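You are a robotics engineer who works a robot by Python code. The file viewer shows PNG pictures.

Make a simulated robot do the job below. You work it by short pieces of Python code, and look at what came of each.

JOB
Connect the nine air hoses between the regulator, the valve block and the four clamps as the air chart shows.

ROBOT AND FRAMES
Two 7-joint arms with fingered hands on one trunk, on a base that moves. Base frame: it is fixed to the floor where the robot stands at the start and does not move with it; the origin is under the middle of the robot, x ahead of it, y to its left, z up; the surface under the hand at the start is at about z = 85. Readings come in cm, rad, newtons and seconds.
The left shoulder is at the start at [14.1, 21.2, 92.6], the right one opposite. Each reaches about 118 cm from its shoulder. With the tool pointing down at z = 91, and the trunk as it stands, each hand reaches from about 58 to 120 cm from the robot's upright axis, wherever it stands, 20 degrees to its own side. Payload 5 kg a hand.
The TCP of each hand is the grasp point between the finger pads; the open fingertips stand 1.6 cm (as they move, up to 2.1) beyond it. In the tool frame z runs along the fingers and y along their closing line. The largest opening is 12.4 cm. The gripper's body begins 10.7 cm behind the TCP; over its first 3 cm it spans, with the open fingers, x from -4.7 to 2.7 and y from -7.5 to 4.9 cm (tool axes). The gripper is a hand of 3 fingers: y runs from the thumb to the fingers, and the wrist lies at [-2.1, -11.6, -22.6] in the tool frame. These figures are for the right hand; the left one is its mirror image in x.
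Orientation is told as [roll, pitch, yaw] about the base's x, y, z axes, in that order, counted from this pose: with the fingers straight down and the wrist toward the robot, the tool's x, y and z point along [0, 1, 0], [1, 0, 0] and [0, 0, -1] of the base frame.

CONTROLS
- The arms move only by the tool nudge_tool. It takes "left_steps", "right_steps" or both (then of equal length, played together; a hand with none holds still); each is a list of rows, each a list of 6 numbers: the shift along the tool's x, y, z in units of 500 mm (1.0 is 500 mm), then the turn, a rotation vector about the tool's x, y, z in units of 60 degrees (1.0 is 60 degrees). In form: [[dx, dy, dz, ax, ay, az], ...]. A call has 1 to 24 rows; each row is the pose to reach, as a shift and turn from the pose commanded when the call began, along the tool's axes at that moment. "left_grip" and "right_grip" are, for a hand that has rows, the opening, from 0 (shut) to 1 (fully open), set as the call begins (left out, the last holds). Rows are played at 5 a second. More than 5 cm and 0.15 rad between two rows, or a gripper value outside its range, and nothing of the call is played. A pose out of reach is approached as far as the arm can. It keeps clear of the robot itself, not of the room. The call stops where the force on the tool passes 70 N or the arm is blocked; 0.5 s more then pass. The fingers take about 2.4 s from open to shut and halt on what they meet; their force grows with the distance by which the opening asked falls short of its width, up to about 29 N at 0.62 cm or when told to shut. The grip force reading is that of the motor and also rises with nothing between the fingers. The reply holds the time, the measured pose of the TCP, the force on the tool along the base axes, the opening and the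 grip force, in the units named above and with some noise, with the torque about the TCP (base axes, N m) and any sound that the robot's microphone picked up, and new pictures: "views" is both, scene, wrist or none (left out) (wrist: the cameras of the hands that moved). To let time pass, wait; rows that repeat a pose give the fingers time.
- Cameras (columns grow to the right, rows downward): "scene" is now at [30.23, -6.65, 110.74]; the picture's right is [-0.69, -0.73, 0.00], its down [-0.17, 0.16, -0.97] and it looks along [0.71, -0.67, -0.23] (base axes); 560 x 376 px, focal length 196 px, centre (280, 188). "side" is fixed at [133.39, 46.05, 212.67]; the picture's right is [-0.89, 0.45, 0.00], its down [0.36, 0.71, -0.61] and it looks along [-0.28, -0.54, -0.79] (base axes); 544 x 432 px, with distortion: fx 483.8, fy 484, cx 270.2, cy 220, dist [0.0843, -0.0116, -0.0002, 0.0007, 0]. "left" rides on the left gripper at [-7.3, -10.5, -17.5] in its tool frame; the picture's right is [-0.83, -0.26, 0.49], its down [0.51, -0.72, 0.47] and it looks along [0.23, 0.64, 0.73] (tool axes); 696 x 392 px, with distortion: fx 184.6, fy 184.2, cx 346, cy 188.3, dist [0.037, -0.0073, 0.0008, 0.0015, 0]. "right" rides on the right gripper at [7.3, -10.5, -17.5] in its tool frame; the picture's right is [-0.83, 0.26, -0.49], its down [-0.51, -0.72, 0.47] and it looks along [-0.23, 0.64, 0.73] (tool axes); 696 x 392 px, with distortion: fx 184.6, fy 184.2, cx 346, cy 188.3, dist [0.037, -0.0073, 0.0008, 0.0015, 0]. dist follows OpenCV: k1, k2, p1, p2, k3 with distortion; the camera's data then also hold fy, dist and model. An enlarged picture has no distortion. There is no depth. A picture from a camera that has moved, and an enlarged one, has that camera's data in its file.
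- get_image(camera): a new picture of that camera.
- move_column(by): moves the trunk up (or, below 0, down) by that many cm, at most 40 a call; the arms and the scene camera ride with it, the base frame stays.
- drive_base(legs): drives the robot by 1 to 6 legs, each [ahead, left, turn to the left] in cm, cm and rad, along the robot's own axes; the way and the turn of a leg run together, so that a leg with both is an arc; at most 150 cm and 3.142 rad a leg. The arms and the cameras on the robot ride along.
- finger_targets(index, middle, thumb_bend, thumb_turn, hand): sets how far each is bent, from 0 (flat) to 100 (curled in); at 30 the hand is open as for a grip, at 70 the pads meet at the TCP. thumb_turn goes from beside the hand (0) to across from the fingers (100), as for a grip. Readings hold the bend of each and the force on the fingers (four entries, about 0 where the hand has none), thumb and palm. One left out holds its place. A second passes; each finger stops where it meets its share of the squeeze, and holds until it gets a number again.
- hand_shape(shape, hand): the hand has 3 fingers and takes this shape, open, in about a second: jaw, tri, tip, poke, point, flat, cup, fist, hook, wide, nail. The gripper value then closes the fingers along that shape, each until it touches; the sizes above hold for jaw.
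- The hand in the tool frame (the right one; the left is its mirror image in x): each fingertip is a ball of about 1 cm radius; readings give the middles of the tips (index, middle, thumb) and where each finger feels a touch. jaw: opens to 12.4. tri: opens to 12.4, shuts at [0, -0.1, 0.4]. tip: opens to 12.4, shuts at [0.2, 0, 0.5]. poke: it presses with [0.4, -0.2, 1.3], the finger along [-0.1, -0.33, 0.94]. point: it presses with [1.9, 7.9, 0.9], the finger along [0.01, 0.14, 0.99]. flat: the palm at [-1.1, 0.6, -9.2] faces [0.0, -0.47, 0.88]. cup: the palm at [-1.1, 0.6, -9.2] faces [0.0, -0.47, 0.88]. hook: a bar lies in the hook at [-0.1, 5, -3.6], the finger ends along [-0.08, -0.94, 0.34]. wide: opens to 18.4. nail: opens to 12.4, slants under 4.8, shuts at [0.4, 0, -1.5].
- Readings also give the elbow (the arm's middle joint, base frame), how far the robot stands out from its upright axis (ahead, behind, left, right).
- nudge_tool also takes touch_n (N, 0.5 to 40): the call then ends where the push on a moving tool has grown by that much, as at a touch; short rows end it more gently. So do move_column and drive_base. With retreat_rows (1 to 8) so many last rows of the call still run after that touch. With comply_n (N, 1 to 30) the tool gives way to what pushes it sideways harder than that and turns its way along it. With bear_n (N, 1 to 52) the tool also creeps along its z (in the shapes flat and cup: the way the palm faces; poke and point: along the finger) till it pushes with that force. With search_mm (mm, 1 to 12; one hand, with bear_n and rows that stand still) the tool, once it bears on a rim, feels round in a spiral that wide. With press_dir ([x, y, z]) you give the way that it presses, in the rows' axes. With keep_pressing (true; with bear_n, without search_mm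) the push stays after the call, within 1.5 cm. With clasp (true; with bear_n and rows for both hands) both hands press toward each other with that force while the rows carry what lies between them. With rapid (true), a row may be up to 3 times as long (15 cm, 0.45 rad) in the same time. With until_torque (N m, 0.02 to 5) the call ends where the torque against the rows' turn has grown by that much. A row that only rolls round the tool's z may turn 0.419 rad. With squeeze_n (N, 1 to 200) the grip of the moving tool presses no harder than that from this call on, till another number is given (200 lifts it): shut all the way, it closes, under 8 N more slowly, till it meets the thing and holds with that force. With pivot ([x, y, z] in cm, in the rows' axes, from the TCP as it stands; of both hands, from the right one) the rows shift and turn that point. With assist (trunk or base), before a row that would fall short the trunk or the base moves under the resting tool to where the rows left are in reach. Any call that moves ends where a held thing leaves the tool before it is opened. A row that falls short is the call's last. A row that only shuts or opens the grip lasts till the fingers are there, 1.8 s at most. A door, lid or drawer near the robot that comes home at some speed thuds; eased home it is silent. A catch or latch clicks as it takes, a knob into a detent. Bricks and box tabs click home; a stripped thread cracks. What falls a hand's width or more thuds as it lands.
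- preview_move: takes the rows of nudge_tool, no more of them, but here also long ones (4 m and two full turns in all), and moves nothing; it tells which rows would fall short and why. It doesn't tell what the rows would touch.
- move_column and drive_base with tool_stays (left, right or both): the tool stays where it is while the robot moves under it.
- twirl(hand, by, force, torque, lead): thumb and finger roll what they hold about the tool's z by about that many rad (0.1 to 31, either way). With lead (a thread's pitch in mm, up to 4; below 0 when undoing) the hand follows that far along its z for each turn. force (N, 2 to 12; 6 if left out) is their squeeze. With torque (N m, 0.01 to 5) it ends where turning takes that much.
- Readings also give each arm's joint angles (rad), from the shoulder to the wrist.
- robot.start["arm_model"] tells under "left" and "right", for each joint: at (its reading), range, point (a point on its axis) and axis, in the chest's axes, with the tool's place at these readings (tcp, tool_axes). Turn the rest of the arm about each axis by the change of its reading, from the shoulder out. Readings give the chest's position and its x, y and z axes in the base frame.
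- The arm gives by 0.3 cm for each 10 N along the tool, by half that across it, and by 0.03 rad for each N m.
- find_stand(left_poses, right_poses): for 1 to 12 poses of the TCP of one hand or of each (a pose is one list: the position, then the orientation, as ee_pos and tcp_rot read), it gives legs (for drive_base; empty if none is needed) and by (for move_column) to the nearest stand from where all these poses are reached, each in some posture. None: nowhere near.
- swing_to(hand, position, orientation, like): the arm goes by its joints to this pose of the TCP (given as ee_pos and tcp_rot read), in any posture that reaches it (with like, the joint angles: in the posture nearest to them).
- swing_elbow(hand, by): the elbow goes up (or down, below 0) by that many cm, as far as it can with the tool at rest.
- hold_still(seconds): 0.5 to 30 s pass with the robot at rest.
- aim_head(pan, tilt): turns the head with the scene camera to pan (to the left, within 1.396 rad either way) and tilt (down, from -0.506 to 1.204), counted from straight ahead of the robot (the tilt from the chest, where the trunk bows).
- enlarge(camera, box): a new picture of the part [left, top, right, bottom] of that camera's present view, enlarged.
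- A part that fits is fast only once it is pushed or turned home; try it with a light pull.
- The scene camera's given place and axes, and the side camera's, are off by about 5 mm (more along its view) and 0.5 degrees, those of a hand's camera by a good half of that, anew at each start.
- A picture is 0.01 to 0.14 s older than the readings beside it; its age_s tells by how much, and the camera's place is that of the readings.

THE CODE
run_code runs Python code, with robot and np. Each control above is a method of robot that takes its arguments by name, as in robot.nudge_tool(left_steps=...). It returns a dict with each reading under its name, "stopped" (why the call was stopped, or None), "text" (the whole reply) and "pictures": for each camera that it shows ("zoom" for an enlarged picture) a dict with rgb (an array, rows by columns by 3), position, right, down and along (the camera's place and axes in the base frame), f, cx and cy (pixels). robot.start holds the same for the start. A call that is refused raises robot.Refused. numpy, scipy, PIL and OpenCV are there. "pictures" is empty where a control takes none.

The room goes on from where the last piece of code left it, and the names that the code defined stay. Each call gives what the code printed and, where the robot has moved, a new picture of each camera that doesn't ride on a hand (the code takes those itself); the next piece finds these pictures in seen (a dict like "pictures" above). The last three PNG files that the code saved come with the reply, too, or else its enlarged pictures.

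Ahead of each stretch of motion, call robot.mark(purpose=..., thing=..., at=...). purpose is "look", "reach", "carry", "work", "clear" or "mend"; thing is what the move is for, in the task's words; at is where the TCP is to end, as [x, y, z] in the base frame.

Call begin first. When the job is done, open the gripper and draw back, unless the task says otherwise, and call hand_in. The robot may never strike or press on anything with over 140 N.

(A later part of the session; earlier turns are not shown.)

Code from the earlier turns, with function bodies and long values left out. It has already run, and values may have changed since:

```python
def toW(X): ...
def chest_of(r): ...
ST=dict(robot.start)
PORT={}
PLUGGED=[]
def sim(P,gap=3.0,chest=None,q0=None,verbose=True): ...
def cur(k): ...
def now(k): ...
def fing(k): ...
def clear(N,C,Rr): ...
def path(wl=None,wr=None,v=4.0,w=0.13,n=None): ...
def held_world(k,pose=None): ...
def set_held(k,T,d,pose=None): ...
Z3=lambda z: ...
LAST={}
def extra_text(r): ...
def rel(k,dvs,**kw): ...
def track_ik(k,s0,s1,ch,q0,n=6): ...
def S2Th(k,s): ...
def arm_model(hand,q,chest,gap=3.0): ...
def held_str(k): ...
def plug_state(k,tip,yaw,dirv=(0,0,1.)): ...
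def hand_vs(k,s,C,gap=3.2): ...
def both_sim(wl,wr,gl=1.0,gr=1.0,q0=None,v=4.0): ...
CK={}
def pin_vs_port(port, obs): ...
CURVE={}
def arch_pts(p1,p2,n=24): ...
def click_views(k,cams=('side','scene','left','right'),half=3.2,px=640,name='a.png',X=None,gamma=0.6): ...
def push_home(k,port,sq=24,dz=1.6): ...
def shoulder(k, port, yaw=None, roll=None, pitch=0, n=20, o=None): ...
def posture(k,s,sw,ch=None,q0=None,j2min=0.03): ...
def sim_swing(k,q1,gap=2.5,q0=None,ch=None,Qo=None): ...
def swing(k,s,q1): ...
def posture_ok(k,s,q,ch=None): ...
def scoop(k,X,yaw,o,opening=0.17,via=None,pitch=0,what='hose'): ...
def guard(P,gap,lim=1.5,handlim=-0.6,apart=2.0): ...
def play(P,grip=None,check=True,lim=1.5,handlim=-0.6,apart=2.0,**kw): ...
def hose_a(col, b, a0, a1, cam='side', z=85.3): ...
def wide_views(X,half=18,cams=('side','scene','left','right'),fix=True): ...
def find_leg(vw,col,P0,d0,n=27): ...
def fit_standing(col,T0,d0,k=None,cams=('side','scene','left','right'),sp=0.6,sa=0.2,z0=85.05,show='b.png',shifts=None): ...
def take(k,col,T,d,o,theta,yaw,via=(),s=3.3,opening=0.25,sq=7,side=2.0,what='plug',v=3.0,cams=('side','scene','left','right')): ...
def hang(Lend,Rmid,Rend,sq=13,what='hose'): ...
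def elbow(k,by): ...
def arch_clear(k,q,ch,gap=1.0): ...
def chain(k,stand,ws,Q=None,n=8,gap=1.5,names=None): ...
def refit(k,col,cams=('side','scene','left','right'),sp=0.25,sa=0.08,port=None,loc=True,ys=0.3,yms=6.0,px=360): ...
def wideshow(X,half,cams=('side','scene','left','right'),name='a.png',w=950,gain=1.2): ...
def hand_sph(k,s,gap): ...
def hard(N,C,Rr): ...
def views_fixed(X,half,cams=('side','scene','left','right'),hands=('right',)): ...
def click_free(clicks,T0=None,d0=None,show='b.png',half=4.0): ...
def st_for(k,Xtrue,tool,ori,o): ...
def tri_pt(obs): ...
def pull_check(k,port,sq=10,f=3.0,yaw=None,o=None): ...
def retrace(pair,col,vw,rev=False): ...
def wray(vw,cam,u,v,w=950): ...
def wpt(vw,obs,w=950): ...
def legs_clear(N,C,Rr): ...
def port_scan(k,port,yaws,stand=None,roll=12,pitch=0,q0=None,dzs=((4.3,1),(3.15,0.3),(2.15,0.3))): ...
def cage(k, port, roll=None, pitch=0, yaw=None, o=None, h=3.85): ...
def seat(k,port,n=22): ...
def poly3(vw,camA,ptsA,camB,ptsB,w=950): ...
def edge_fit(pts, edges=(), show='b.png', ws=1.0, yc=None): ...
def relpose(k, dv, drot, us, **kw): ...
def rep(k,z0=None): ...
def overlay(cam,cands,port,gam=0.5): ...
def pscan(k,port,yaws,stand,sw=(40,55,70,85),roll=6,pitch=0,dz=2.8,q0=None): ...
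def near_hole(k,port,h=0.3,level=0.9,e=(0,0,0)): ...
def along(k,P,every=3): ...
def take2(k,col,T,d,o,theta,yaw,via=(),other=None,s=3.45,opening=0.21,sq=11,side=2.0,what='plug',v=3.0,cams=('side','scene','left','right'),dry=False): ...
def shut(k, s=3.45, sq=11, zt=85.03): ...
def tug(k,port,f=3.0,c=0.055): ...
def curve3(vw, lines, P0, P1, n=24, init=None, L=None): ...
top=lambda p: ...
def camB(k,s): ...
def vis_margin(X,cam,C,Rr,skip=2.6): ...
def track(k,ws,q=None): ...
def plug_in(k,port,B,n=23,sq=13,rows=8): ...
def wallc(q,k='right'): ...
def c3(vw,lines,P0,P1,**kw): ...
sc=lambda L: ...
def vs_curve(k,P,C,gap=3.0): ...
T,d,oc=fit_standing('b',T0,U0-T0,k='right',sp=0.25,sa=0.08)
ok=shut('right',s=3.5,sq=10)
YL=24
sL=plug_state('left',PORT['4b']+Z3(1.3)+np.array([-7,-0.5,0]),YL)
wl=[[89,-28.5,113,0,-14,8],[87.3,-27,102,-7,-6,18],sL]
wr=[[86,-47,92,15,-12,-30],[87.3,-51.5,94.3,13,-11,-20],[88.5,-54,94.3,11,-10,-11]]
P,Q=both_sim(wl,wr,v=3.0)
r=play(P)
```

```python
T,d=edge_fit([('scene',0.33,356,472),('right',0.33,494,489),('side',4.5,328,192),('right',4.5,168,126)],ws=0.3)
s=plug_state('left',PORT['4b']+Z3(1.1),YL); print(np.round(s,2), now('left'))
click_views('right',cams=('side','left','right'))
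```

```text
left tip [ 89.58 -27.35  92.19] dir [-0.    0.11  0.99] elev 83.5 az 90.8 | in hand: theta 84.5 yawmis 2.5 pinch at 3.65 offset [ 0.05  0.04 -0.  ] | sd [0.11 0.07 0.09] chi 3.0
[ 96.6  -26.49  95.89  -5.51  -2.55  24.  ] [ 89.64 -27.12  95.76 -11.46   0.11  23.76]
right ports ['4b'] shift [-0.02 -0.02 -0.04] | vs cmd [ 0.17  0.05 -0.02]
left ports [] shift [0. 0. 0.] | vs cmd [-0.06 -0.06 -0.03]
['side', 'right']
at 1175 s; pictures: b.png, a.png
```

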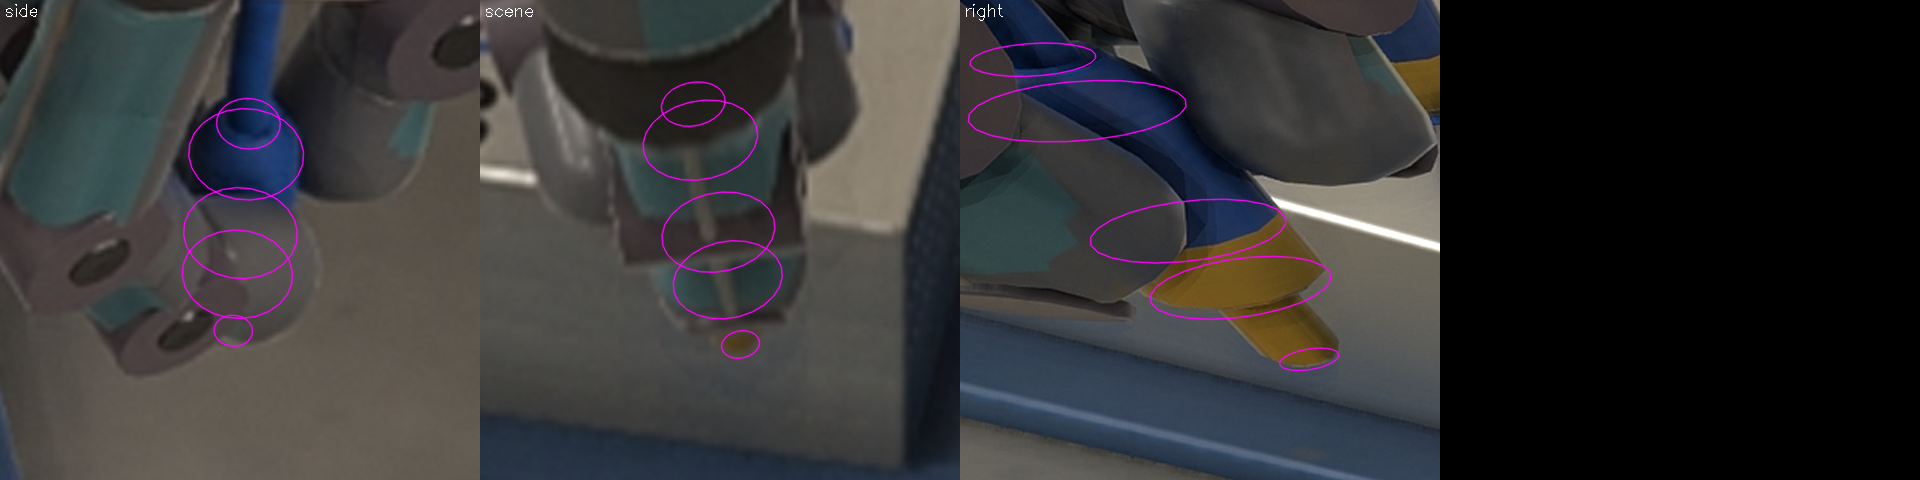

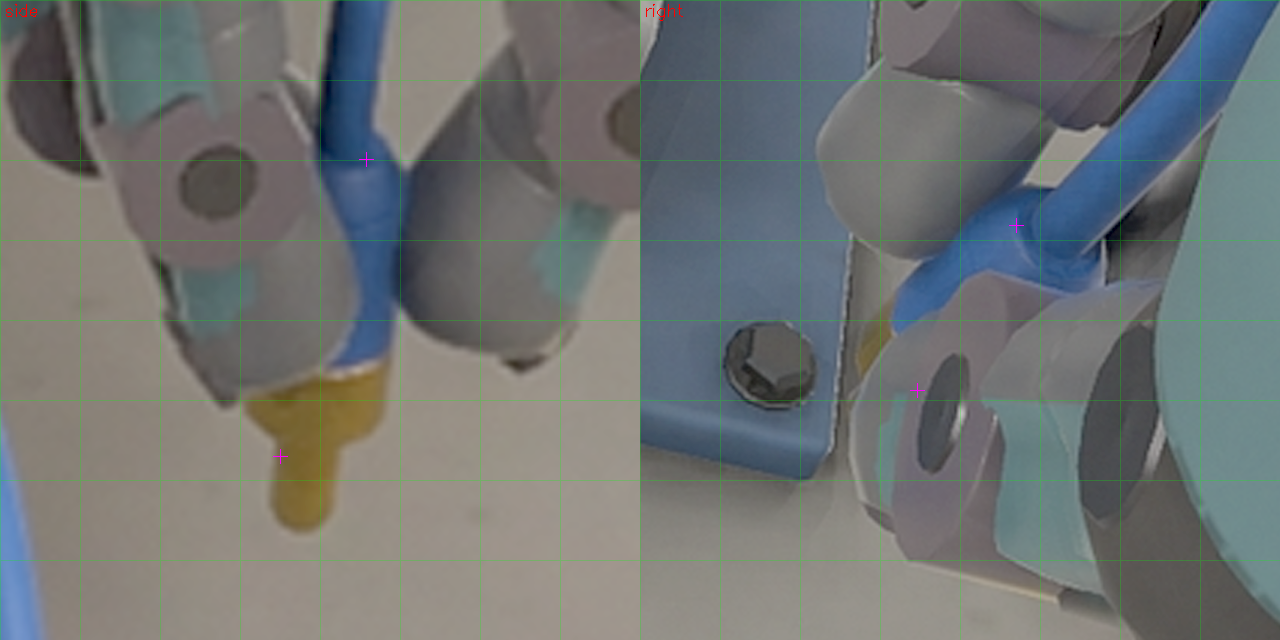

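```python
T,d=edge_fit([('side',0.33,302,502),('side',4.5,345,150),('right',4.5,418,238)],[('right',0.75,222,352,None)],ws=0.3)
s=plug_state('left',PORT['4b']+Z3(1.1),YL)
robot.mark(purpose='carry',thing='blue plug to valve 4',at=S2Th('left',s)[0].tolist())
P,Q=both_sim([cur('left')+(s-cur('left'))*np.array([0.6,0.2,1,0.7,0.7,1]),s],[[90.5,-53.5,94.6,10,-9,-10]],v=1.5)
r=play(P,touch_n=8); print(extra_text(r)); fing('left'); fing('right')
click_views('left',cams=('side','scene','right'),X=PORT['4b']+Z3(2.4))
```

```text
right tip [ 89.07 -54.14  90.47] dir [-0.09 -0.05  0.99] elev 84.0 az -151.0 | in hand: theta 83.0 yawmis 5.5 pinch at 3.82 offset [-0.36  0.12 -0.03] | sd [0.06 0.06 0.05] chi 9.8
Traceback (most recent call last):
  File "code559", line 4, in <module>
    P,Q=both_sim([cur('left')+(s-cur('left'))*np.array([0.6,0.2,1,0.7,0.7,1]),s],[[90.5,-53.5,94.6,10,-9,-10]],v=1.5)
        ~~~~~~~~^^^^^^^^^^^^^^^^^^^^^^^^^^^^^^^^^^^^^^^^^^^^^^^^^^^^^^^^^^^^^^^^^^^^^^^^^^^^^^^^^^^^^^^^^^^^^^^^^^^^^
  File "code169", line 2, in both_sim
    P=path(wl=wl,wr=wr,v=v); Q=sim(P,gap={'left':gl,'right':gr},q0=q0)
  File "code35", line 32, in path
    (p0,Ra),(p1,Rb)=S2Th(k,X[i]),S2Th(k,X[i+1])
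                                        ~^^^^^
IndexError: index 2 is out of bounds for axis 0 with size 2
at 1175 s; pictures: b.png
```

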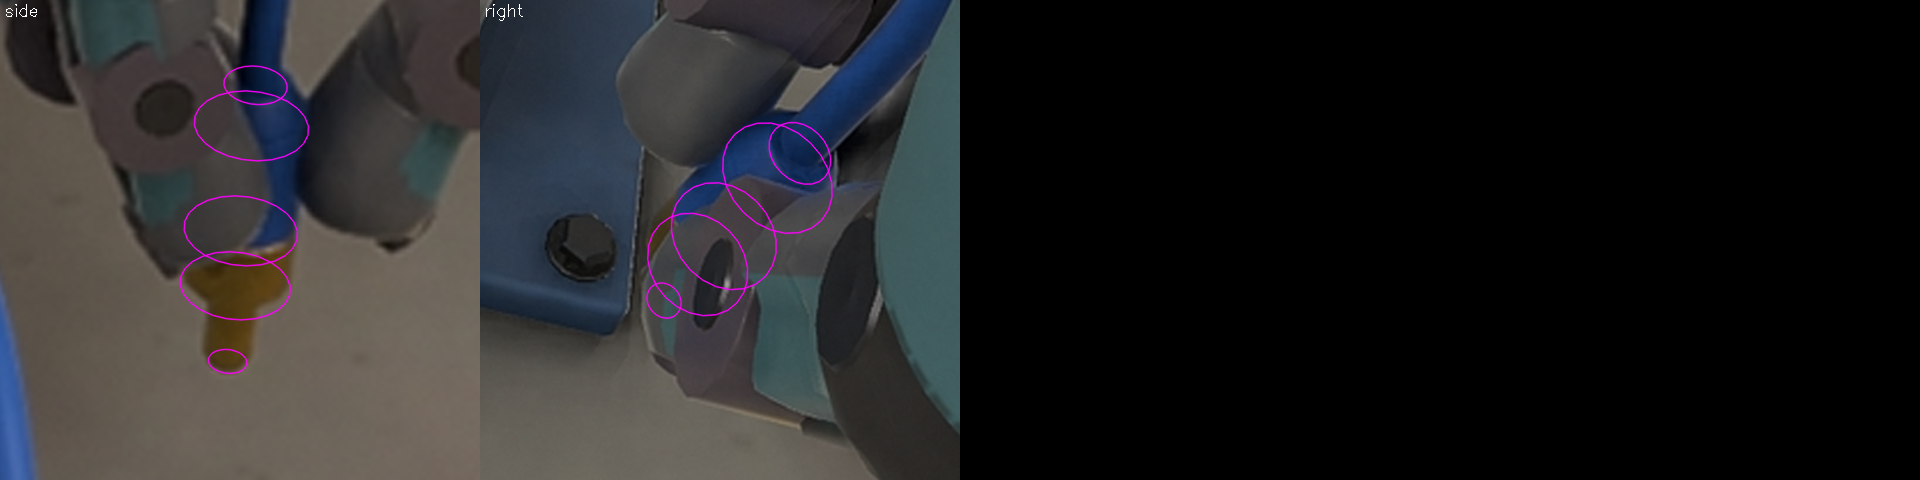

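```python
s0=cur('left'); sr0=cur('right'); sr1=np.array([90.5,-53.5,94.4,10,-9,-10.])
P,Q=both_sim([s0+(s-s0)*np.array([0.6,0.2,1,0.7,0.7,1]),s],[sr0+0.6*(sr1-sr0),sr1],v=1.5)
r=play(P,touch_n=8); print(extra_text(r)); fing('left'); fing('right')
click_views('left',cams=('side','scene','right'),X=PORT['4b']+Z3(2.4))
```

```text
sim left N 6 | near 1.6 tip plug4y 5 | chart 10.5 fa33 5 | ikerr 0.00 lim 0.37 q [ 0.96  0.26 -0.69  1.72  0.14 -1.6   0.94] elbow [49.34 -5.7  99.67]
 sim right N 6 | near 4.0 el1 wallR 0 | chart 45.0 cam 4 | ikerr 0.00 lim 0.33 q [ 0.49  0.47 -0.26  2.13  0.11 -1.48  0.82] elbow [ 44.43 -81.07  92.76]
 arms apart 9.9 cam cam 1
  arches left -0.5 mPIP 3b-Db 2
  arches right 4.3 PIP 3b-Db 5
stops so far: 1
left S [ 96.68 -26.52  95.56  -5.96  -2.64  23.65] gap 0.04 grip 11.6 tips [-1.34, 0.85, 0.52] [0.07, -1.33, 0.44] ff 6.8 10.6 touch [[-0.76, 0.65, 0.38], [0.63, 0.35, 0.6], [-0.14, -0.52, 0.35]] F [-3.7, 0.8, -0.6]
right S [ 90.66 -53.57  94.46  10.14  -9.45 -10.33] gap 0.12 grip 10.2 tips [1.25, 0.89, 0.6] [0.06, -1.38, 0.3] ff 4.9 9.3 touch [[0.75, 0.6, 0.38], [-0.67, 0.56, 0.72], [-0.05, -0.43, 0.37]] F [-0.5, 0.1, -0.3]
left ports [] shift [0. 0. 0.] | vs cmd [-0.12 -0.03 -0.23]
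right ports ['4b'] shift [ 0.05 -0.02  0.02] | vs cmd [ 0.26  0.01 -0.01]
scene ports ['4b'] shift [-0.02  0.07 -0.  ]
['side', 'scene', 'right']
at 1178 s; pictures: scene, side, a.png
```

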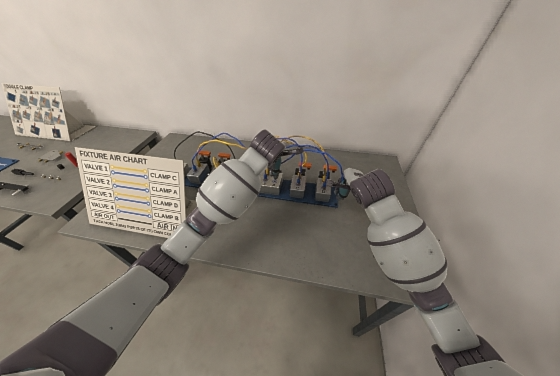

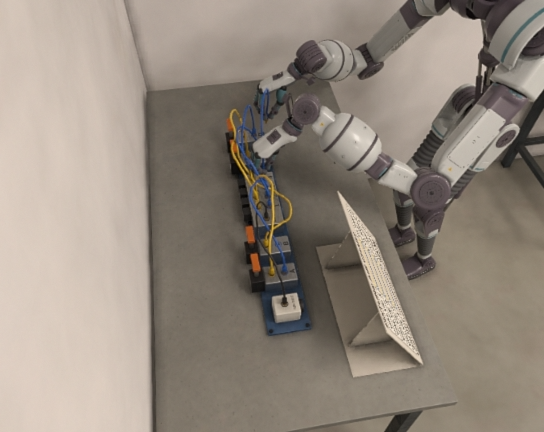

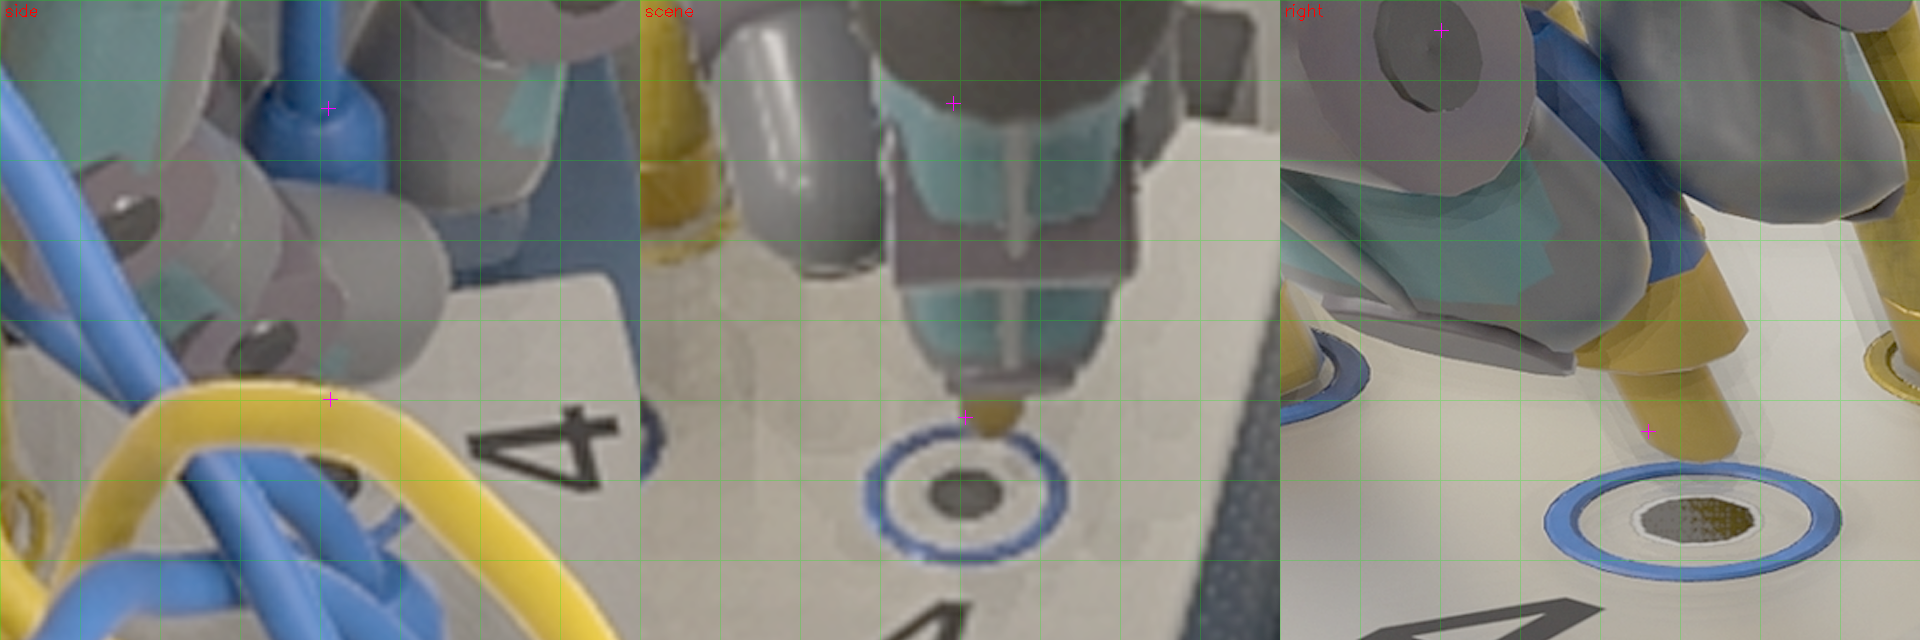

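```python
B=pin_vs_port('4b',[('scene',(353,407),(326,494)),('right',(412,425),(416,521))])
d=held_world('left',CK['pose'])[1]; print(d)
LAST['left']=(B-0.33*d,d,CK['pose']); set_held('left',*LAST['left']); print(held_str('left'))
near_hole('left','4b',h=0.22,level=0.8)
click_views('left',cams=('side','scene','right'),X=PORT['4b']+Z3(1),half=2)
```

```text
scene port off [1. 0.]
   right port off [-4.  2.]
ball - port [ 0.11 -0.28  1.21] miss [0.04, 0.04]
[-0.01  0.01  1.  ]
in hand: theta 84.5 yawmis 2.5 pinch at 3.65 offset [-0.25  0.14  0.03]
left S [ 96.4  -26.4   95.2   -5.44  -2.75  23.76] gap 0.03 grip 10.9 tips [-1.31, 0.9, 0.51] [-0.12, -1.27, 0.28] ff 7.8 10.1 touch [[-0.68, 0.55, 0.42], [0.58, 0.49, 0.46], [-0.09, -0.45, 0.42]] F [-0.4, -0.4, 2.9]
left ports [] shift [0. 0. 0.] | vs cmd [-0.11 -0.04  0.04]
right ports ['4b'] shift [ 0.05 -0.01  0.03] | vs cmd [ 0.23 -0.01 -0.03]
scene ports [] shift [0. 0. 0.]
['side', 'scene', 'right']
at 1179 s; pictures: scene, side, a.png
```

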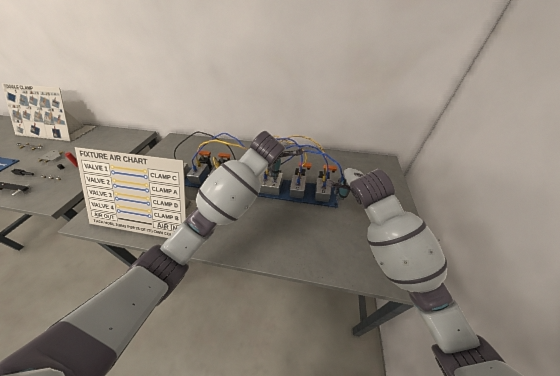

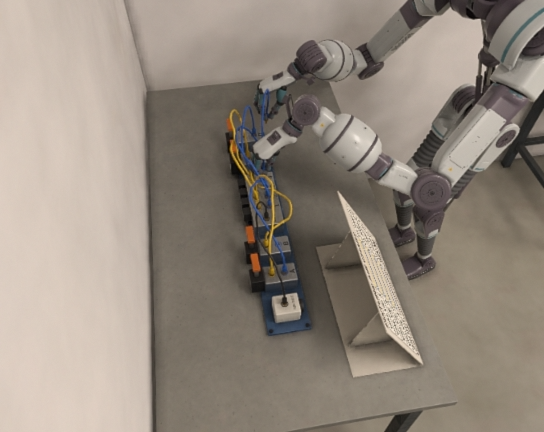

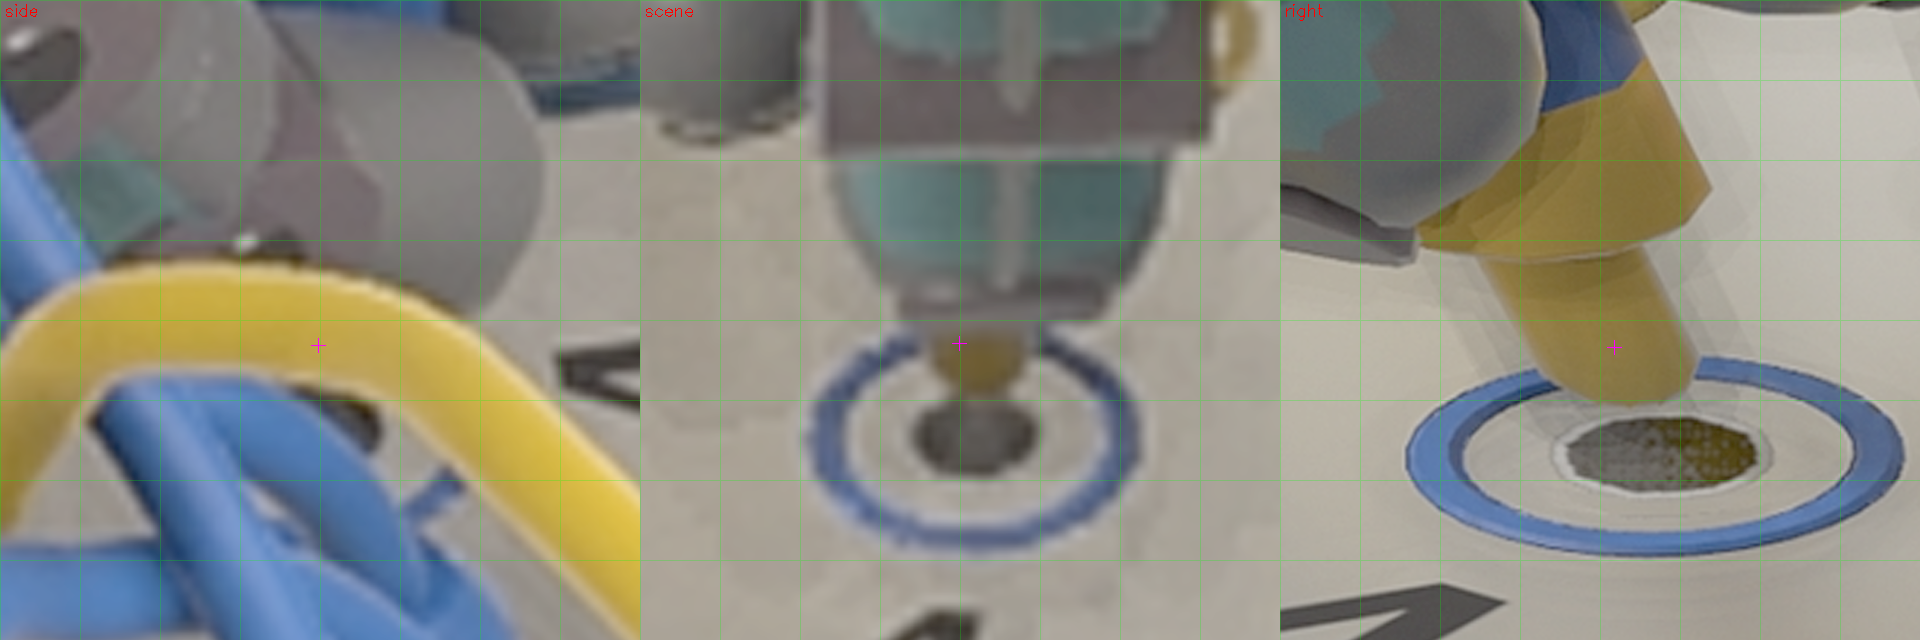

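```python
B=pin_vs_port('4b',[('scene',(337,352),(335,438)),('right',(339,350),(381,454))])
ok=plug_in('left','4b',B,sq=15,n=24,rows=7); print(ok)
fing('right')
click_views('left',cams=('side','scene','right'),X=PORT['4b']+Z3(1.5),half=3)
```

```text
scene port off [12.  2.]
   right port off [-5.  1.]
ball - port [ 0.01 -0.03  0.77] miss [0.02, 0.02]
  > stops so far: 1 | stopped in row 6 (left hand): the force on the tool changed by as much as was asked; the commanded pose now lies on the row's line, as far along as the tool got
left S [ 96.51 -26.16  94.38  -5.39  -3.44  23.53] gap 0.04 grip 11.5 tips [-1.31, 0.9, 0.51] [-0.12, -1.27, 0.28] ff 7.8 10.5 touch [[-0.73, 0.59, 0.55], [0.62, 0.53, 0.56], [-0.15, -0.54, 0.38]] F [-3.3, 0.3, 1.1]
   sank 0.82 F [-3.24 -0.68  1.1 ] M [ 0.1  -0.14  0.02] [7.8, 7.0, 0.0, 0.0, 10.5, 0.0] [[-1.31, 0.9, 0.51], [1.3, 0.66, 0.52], [-0.12, -1.27, 0.28]]
depth 0.38
  > heard: snap | stops so far: 1
left S [ 96.58 -26.32  93.25  -5.61  -2.98  23.59] gap 0.11 grip 15.5 tips [-1.31, 0.9, 0.51] [-0.05, -1.18, 0.41] ff 12.8 15.8 touch [[-0.8, 0.54, 0.32], [0.59, 0.52, 0.54], [-0.04, -0.42, 0.4]] F [-0.95, -0.61, 13.85]
   sank 1.95 F [-0.73 -0.86 13.85] M [ 0.16 -0.21  0.  ] [12.8, 10.8, 0.0, 0.0, 15.8, 0.0] [[-1.31, 0.9, 0.51], [1.28, 0.59, 0.35], [-0.05, -1.18, 0.41]]
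True
right S [ 90.53 -53.71  94.48  10.14  -9.45 -10.33] gap 0.32 grip 10.4 tips [1.21, 0.9, 0.44] [-0.02, -1.25, 0.32] ff 8.5 9.2 touch [[0.6, 0.54, 0.39], [-0.69, 0.57, 0.73], [0.04, -0.53, 0.39]] F [0.09, 0.06, -0.31]
left ports [] shift [0. 0. 0.] | vs cmd [-0.2  -0.03  0.01]
right ports [] shift [0. 0. 0.] | vs cmd [ 0.01 -0.06  0.21]
scene ports ['Bb'] shift [-0.03  0.06  0.02]
['side', 'scene', 'right']
at 1183 s; pictures: scene, side, a.png
```

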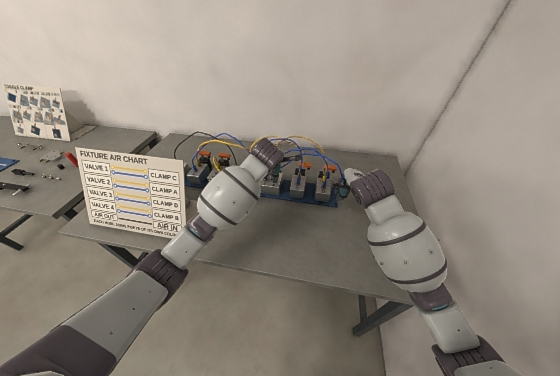

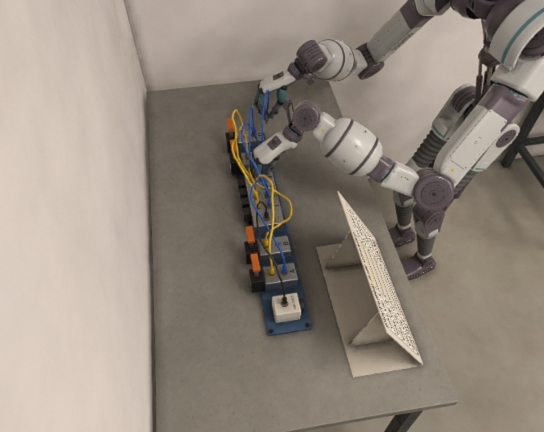

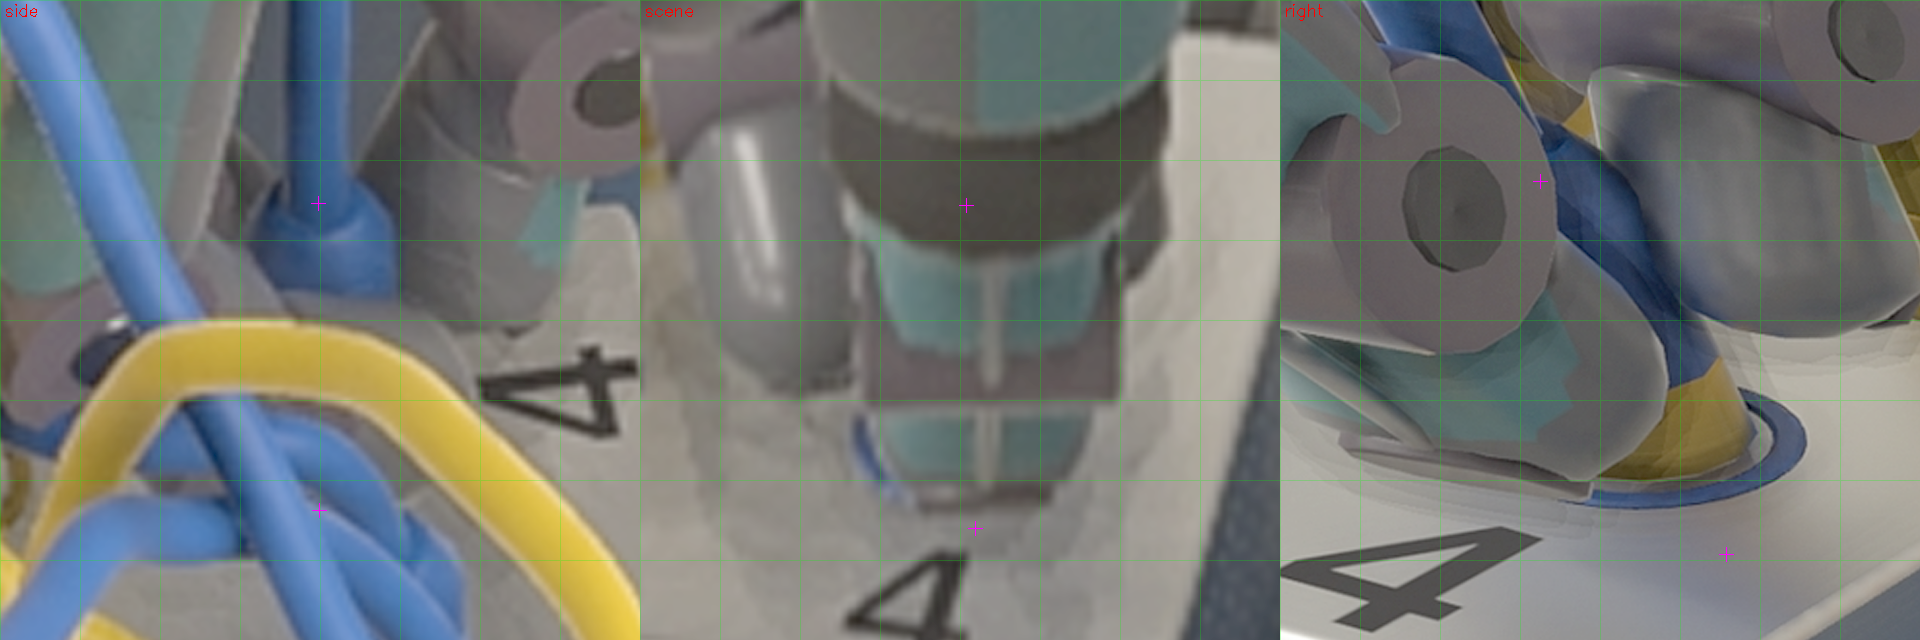

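```python
ok=tug('left','4b',c=0.065); print(ok)
if ok: PLUGGED.append('4b')
vw=wideshow([96,-34,100],18,name='b.png')
click_views('right',cams=('side','scene','left','right'))
```

```text
> stops so far: 1
left S [ 96.5  -26.22  93.31  -5.33  -2.58  23.48] gap 0.09 grip 15.0 tips [-1.31, 0.9, 0.51] [-0.05, -1.18, 0.41] ff 12.1 13.7 touch [[-0.83, 0.6, 0.43], [0.57, 0.49, 0.55], [-0.16, -0.41, 0.36]] F [-3.18, -2.82, -1.6]
   sank -0.07 F [-2.21 -3.63 -1.6 ] M [ 0.08 -0.13  0.03] [12.1, 10.0, 0.1, 0.0, 13.7, 0.0] [[-1.31, 0.9, 0.51], [1.27, 0.65, 0.44], [-0.05, -1.18, 0.41]]
  > stops so far: 1
left S [ 96.49 -26.23  93.32  -5.33  -2.58  23.48] gap 0.07 grip 15.0 tips [-1.31, 0.9, 0.51] [-0.05, -1.18, 0.41] ff 11.5 13.0 touch [[-0.79, 0.66, 0.41], [0.64, 0.5, 0.55], [-0.08, -0.44, 0.34]] F [-1.79, -1.2, -3.13]
   sank -0.08 F [-1.36 -1.67 -3.13] M [ 0.09 -0.12  0.02] [11.5, 10.7, 0.1, 0.0, 13.0, 0.0] [[-1.31, 0.9, 0.51], [1.27, 0.65, 0.44], [-0.05, -1.18, 0.41]]
pull 3.1 N, hand rose 0.08
True
['side', 'scene', 'left', 'right']
right ports [] shift [0. 0. 0.] | vs cmd [ 0.07 -0.14  0.1 ]
left ports [] shift [0. 0. 0.] | vs cmd [-0.18 -0.09  0.04]
scene ports ['Bb'] shift [-0.03  0.05  0.  ]
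['side', 'scene', 'right']
at 1185 s; pictures: scene, side, b.png, a.png
```

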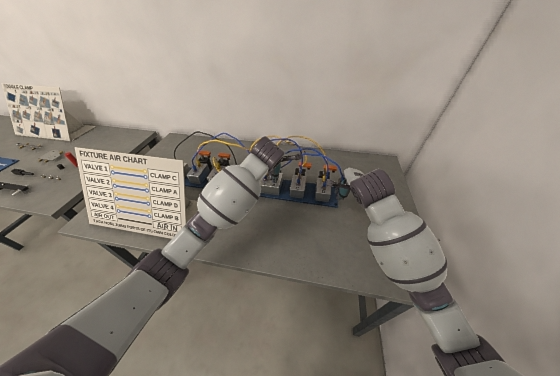

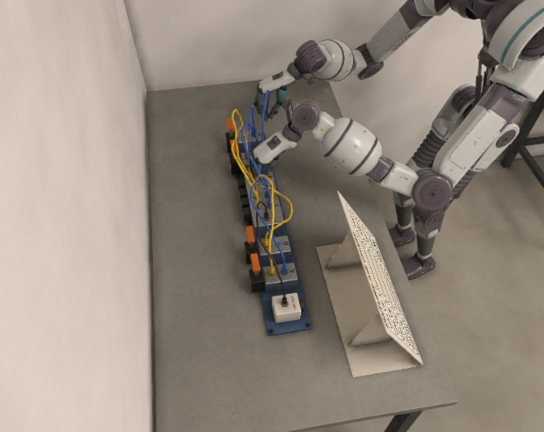

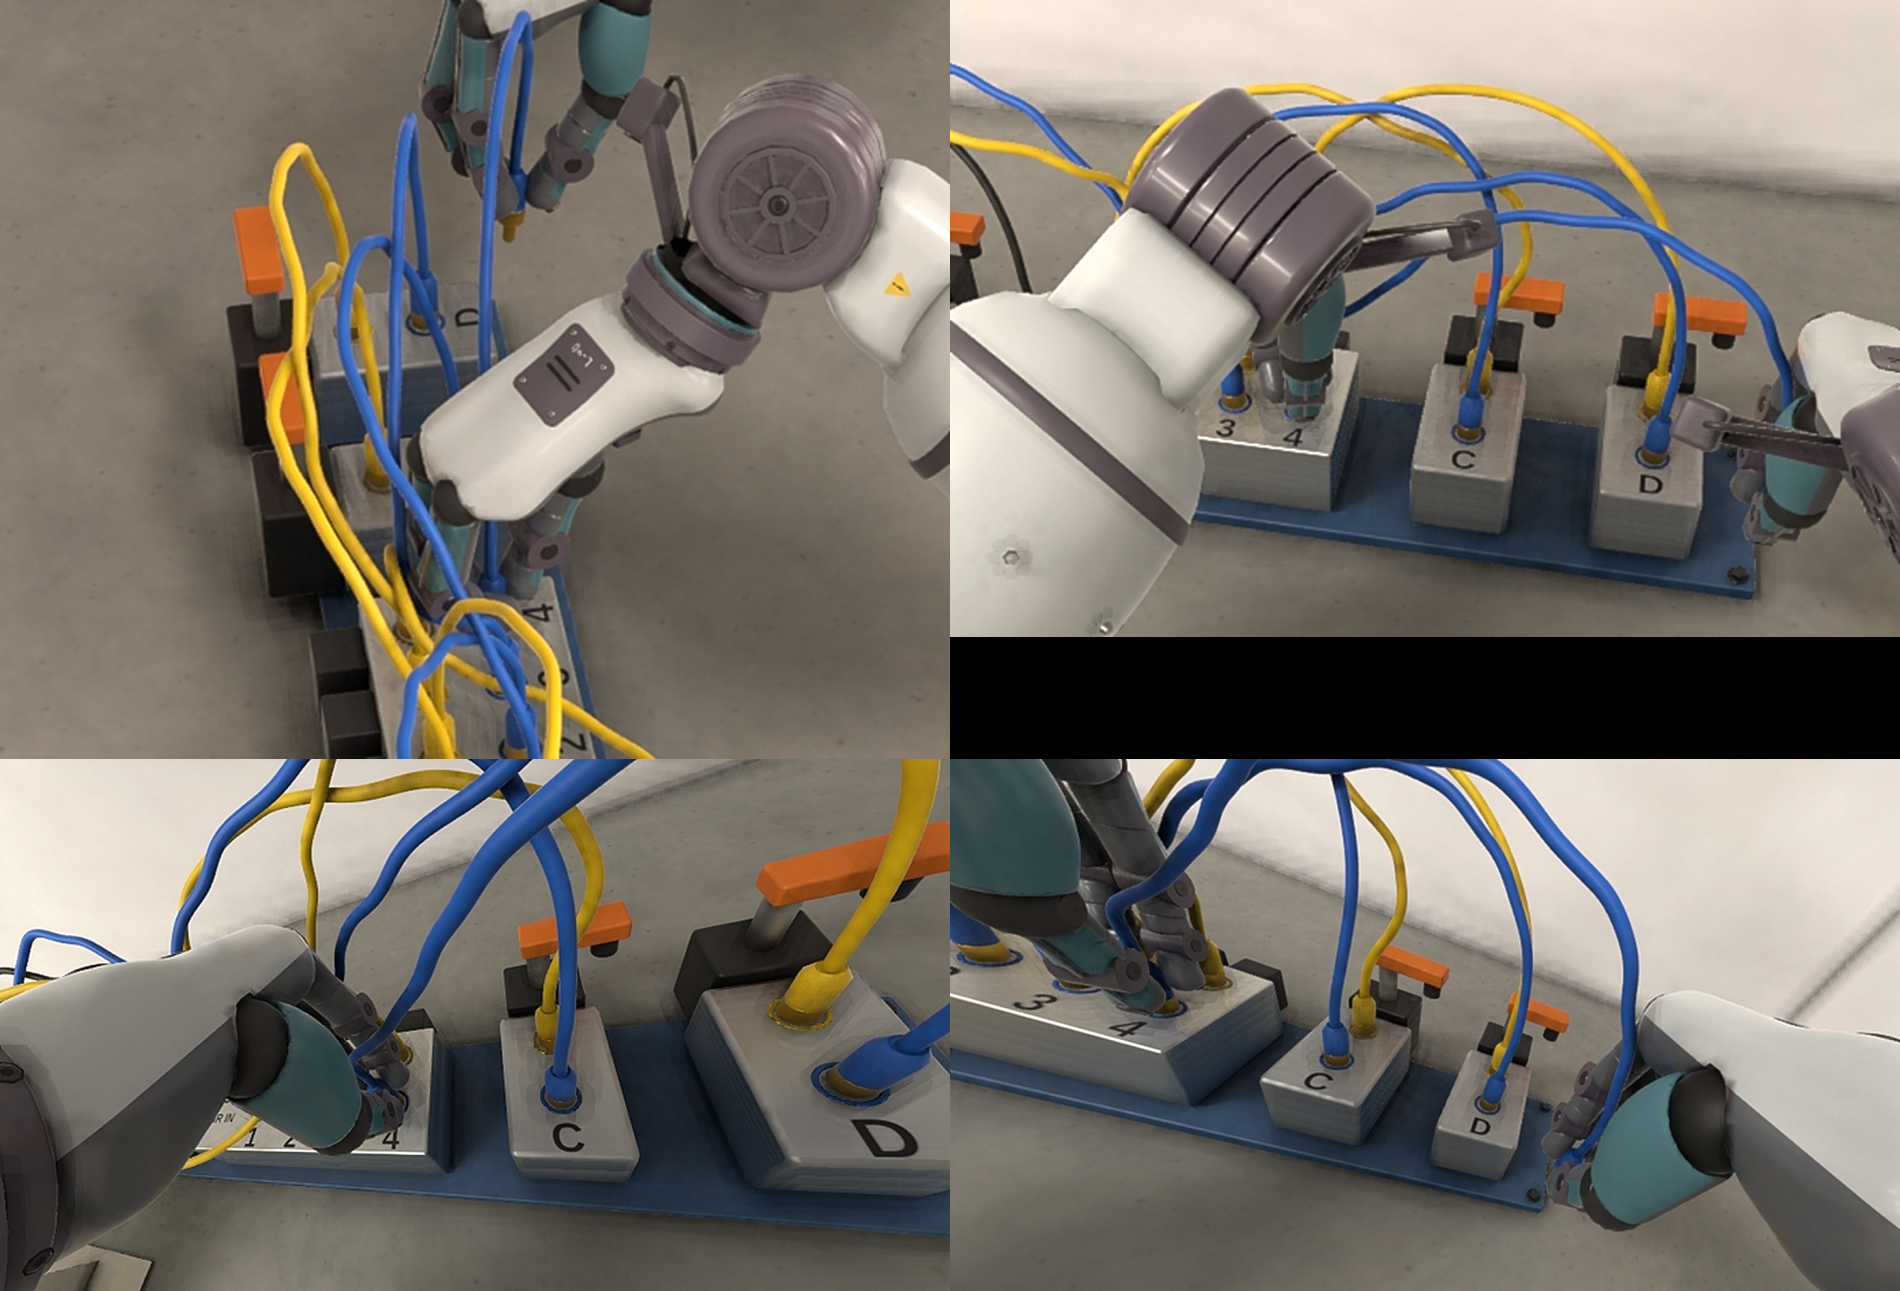

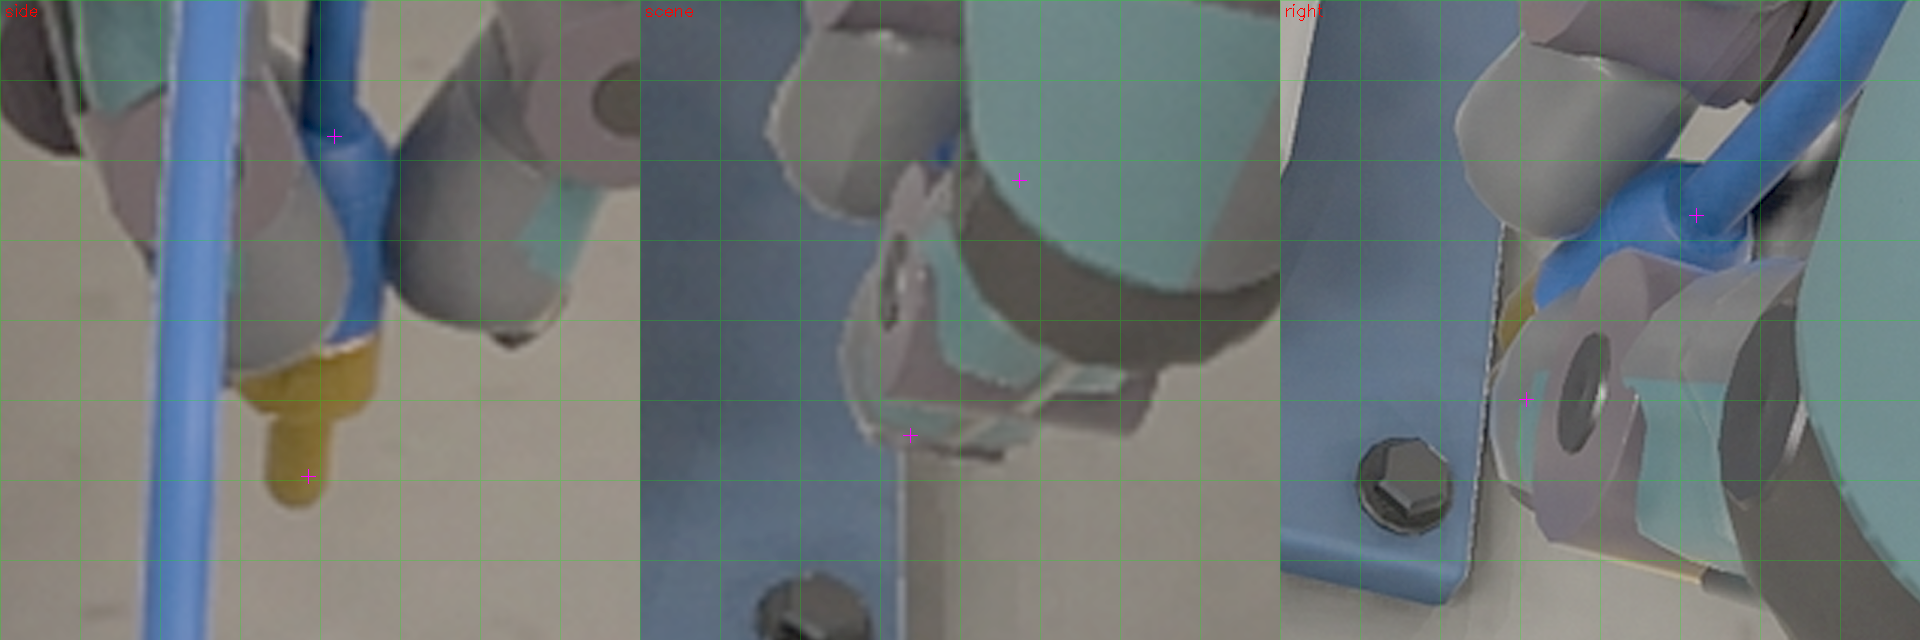

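```python
robot.mark(purpose='clear',thing='blue plug in valve 4',at=toW(np.array([90,-23.5,105.5])).tolist())
r=rel('left',[Z3(-0.2)]*3,left_grip=0.13,squeeze_n=200); fing('left')
wl=[[96.5,-26.2,96.3,-5.3,-3,23.5],[96.2,-25.8,99.5,-5.3,-4,24],[94.6,-24.8,103.3,-4,-6,25],[90.5,-23.3,105.5,-3,-9,26]]
P=path(wl=wl,v=2.2); sim(P,gap=1.6)
r=play(P,touch_n=8); print(extra_text(r)); fing('left'); fing('right')
vw=wideshow([95,-32,101],18)
```

```text
> stops so far: 1
left S [ 96.43 -26.34  93.45  -5.61  -2.69  23.82] gap 1.89 grip 0.1 tips [-1.17, 1.79, 0.45] [0.04, -2.03, 0.26] ff 0.4 0.0 touch [[-1.66, 3.79, -0.4], None, None] F [-7.06, -0.15, -0.47]
 sim left N 9 | near 0.1 tip plug4b 0 | chart 10.6 fa33 1 | ikerr 0.00 lim 0.20 q [ 0.98  0.34 -0.67  1.99  0.1  -1.8   0.94] elbow [ 48.64  -2.17 100.98]
 arms apart 10.6 cam cam 0
stops so far: 1
left S [ 90.76 -23.24 105.29  -2.98  -8.77  25.71] gap 1.65 grip 0.0 tips [-1.37, 1.78, 0.53] [-0.06, -1.87, 0.42] ff 0.1 0.0 touch None F [-0.6, 0.4, 0.3]
right S [ 90.67 -53.7   94.47  10.14  -9.45 -10.33] gap 0.2 grip 10.6 tips [1.21, 0.9, 0.44] [-0.02, -1.25, 0.32] ff 8.0 9.4 touch [[0.55, 0.61, 0.43], [-0.63, 0.6, 0.69], [0.08, -0.51, 0.44]] F [-0.2, 0.4, 0.0]
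['side', 'scene', 'left', 'right']
at 1192 s; pictures: scene, side, a.png
```

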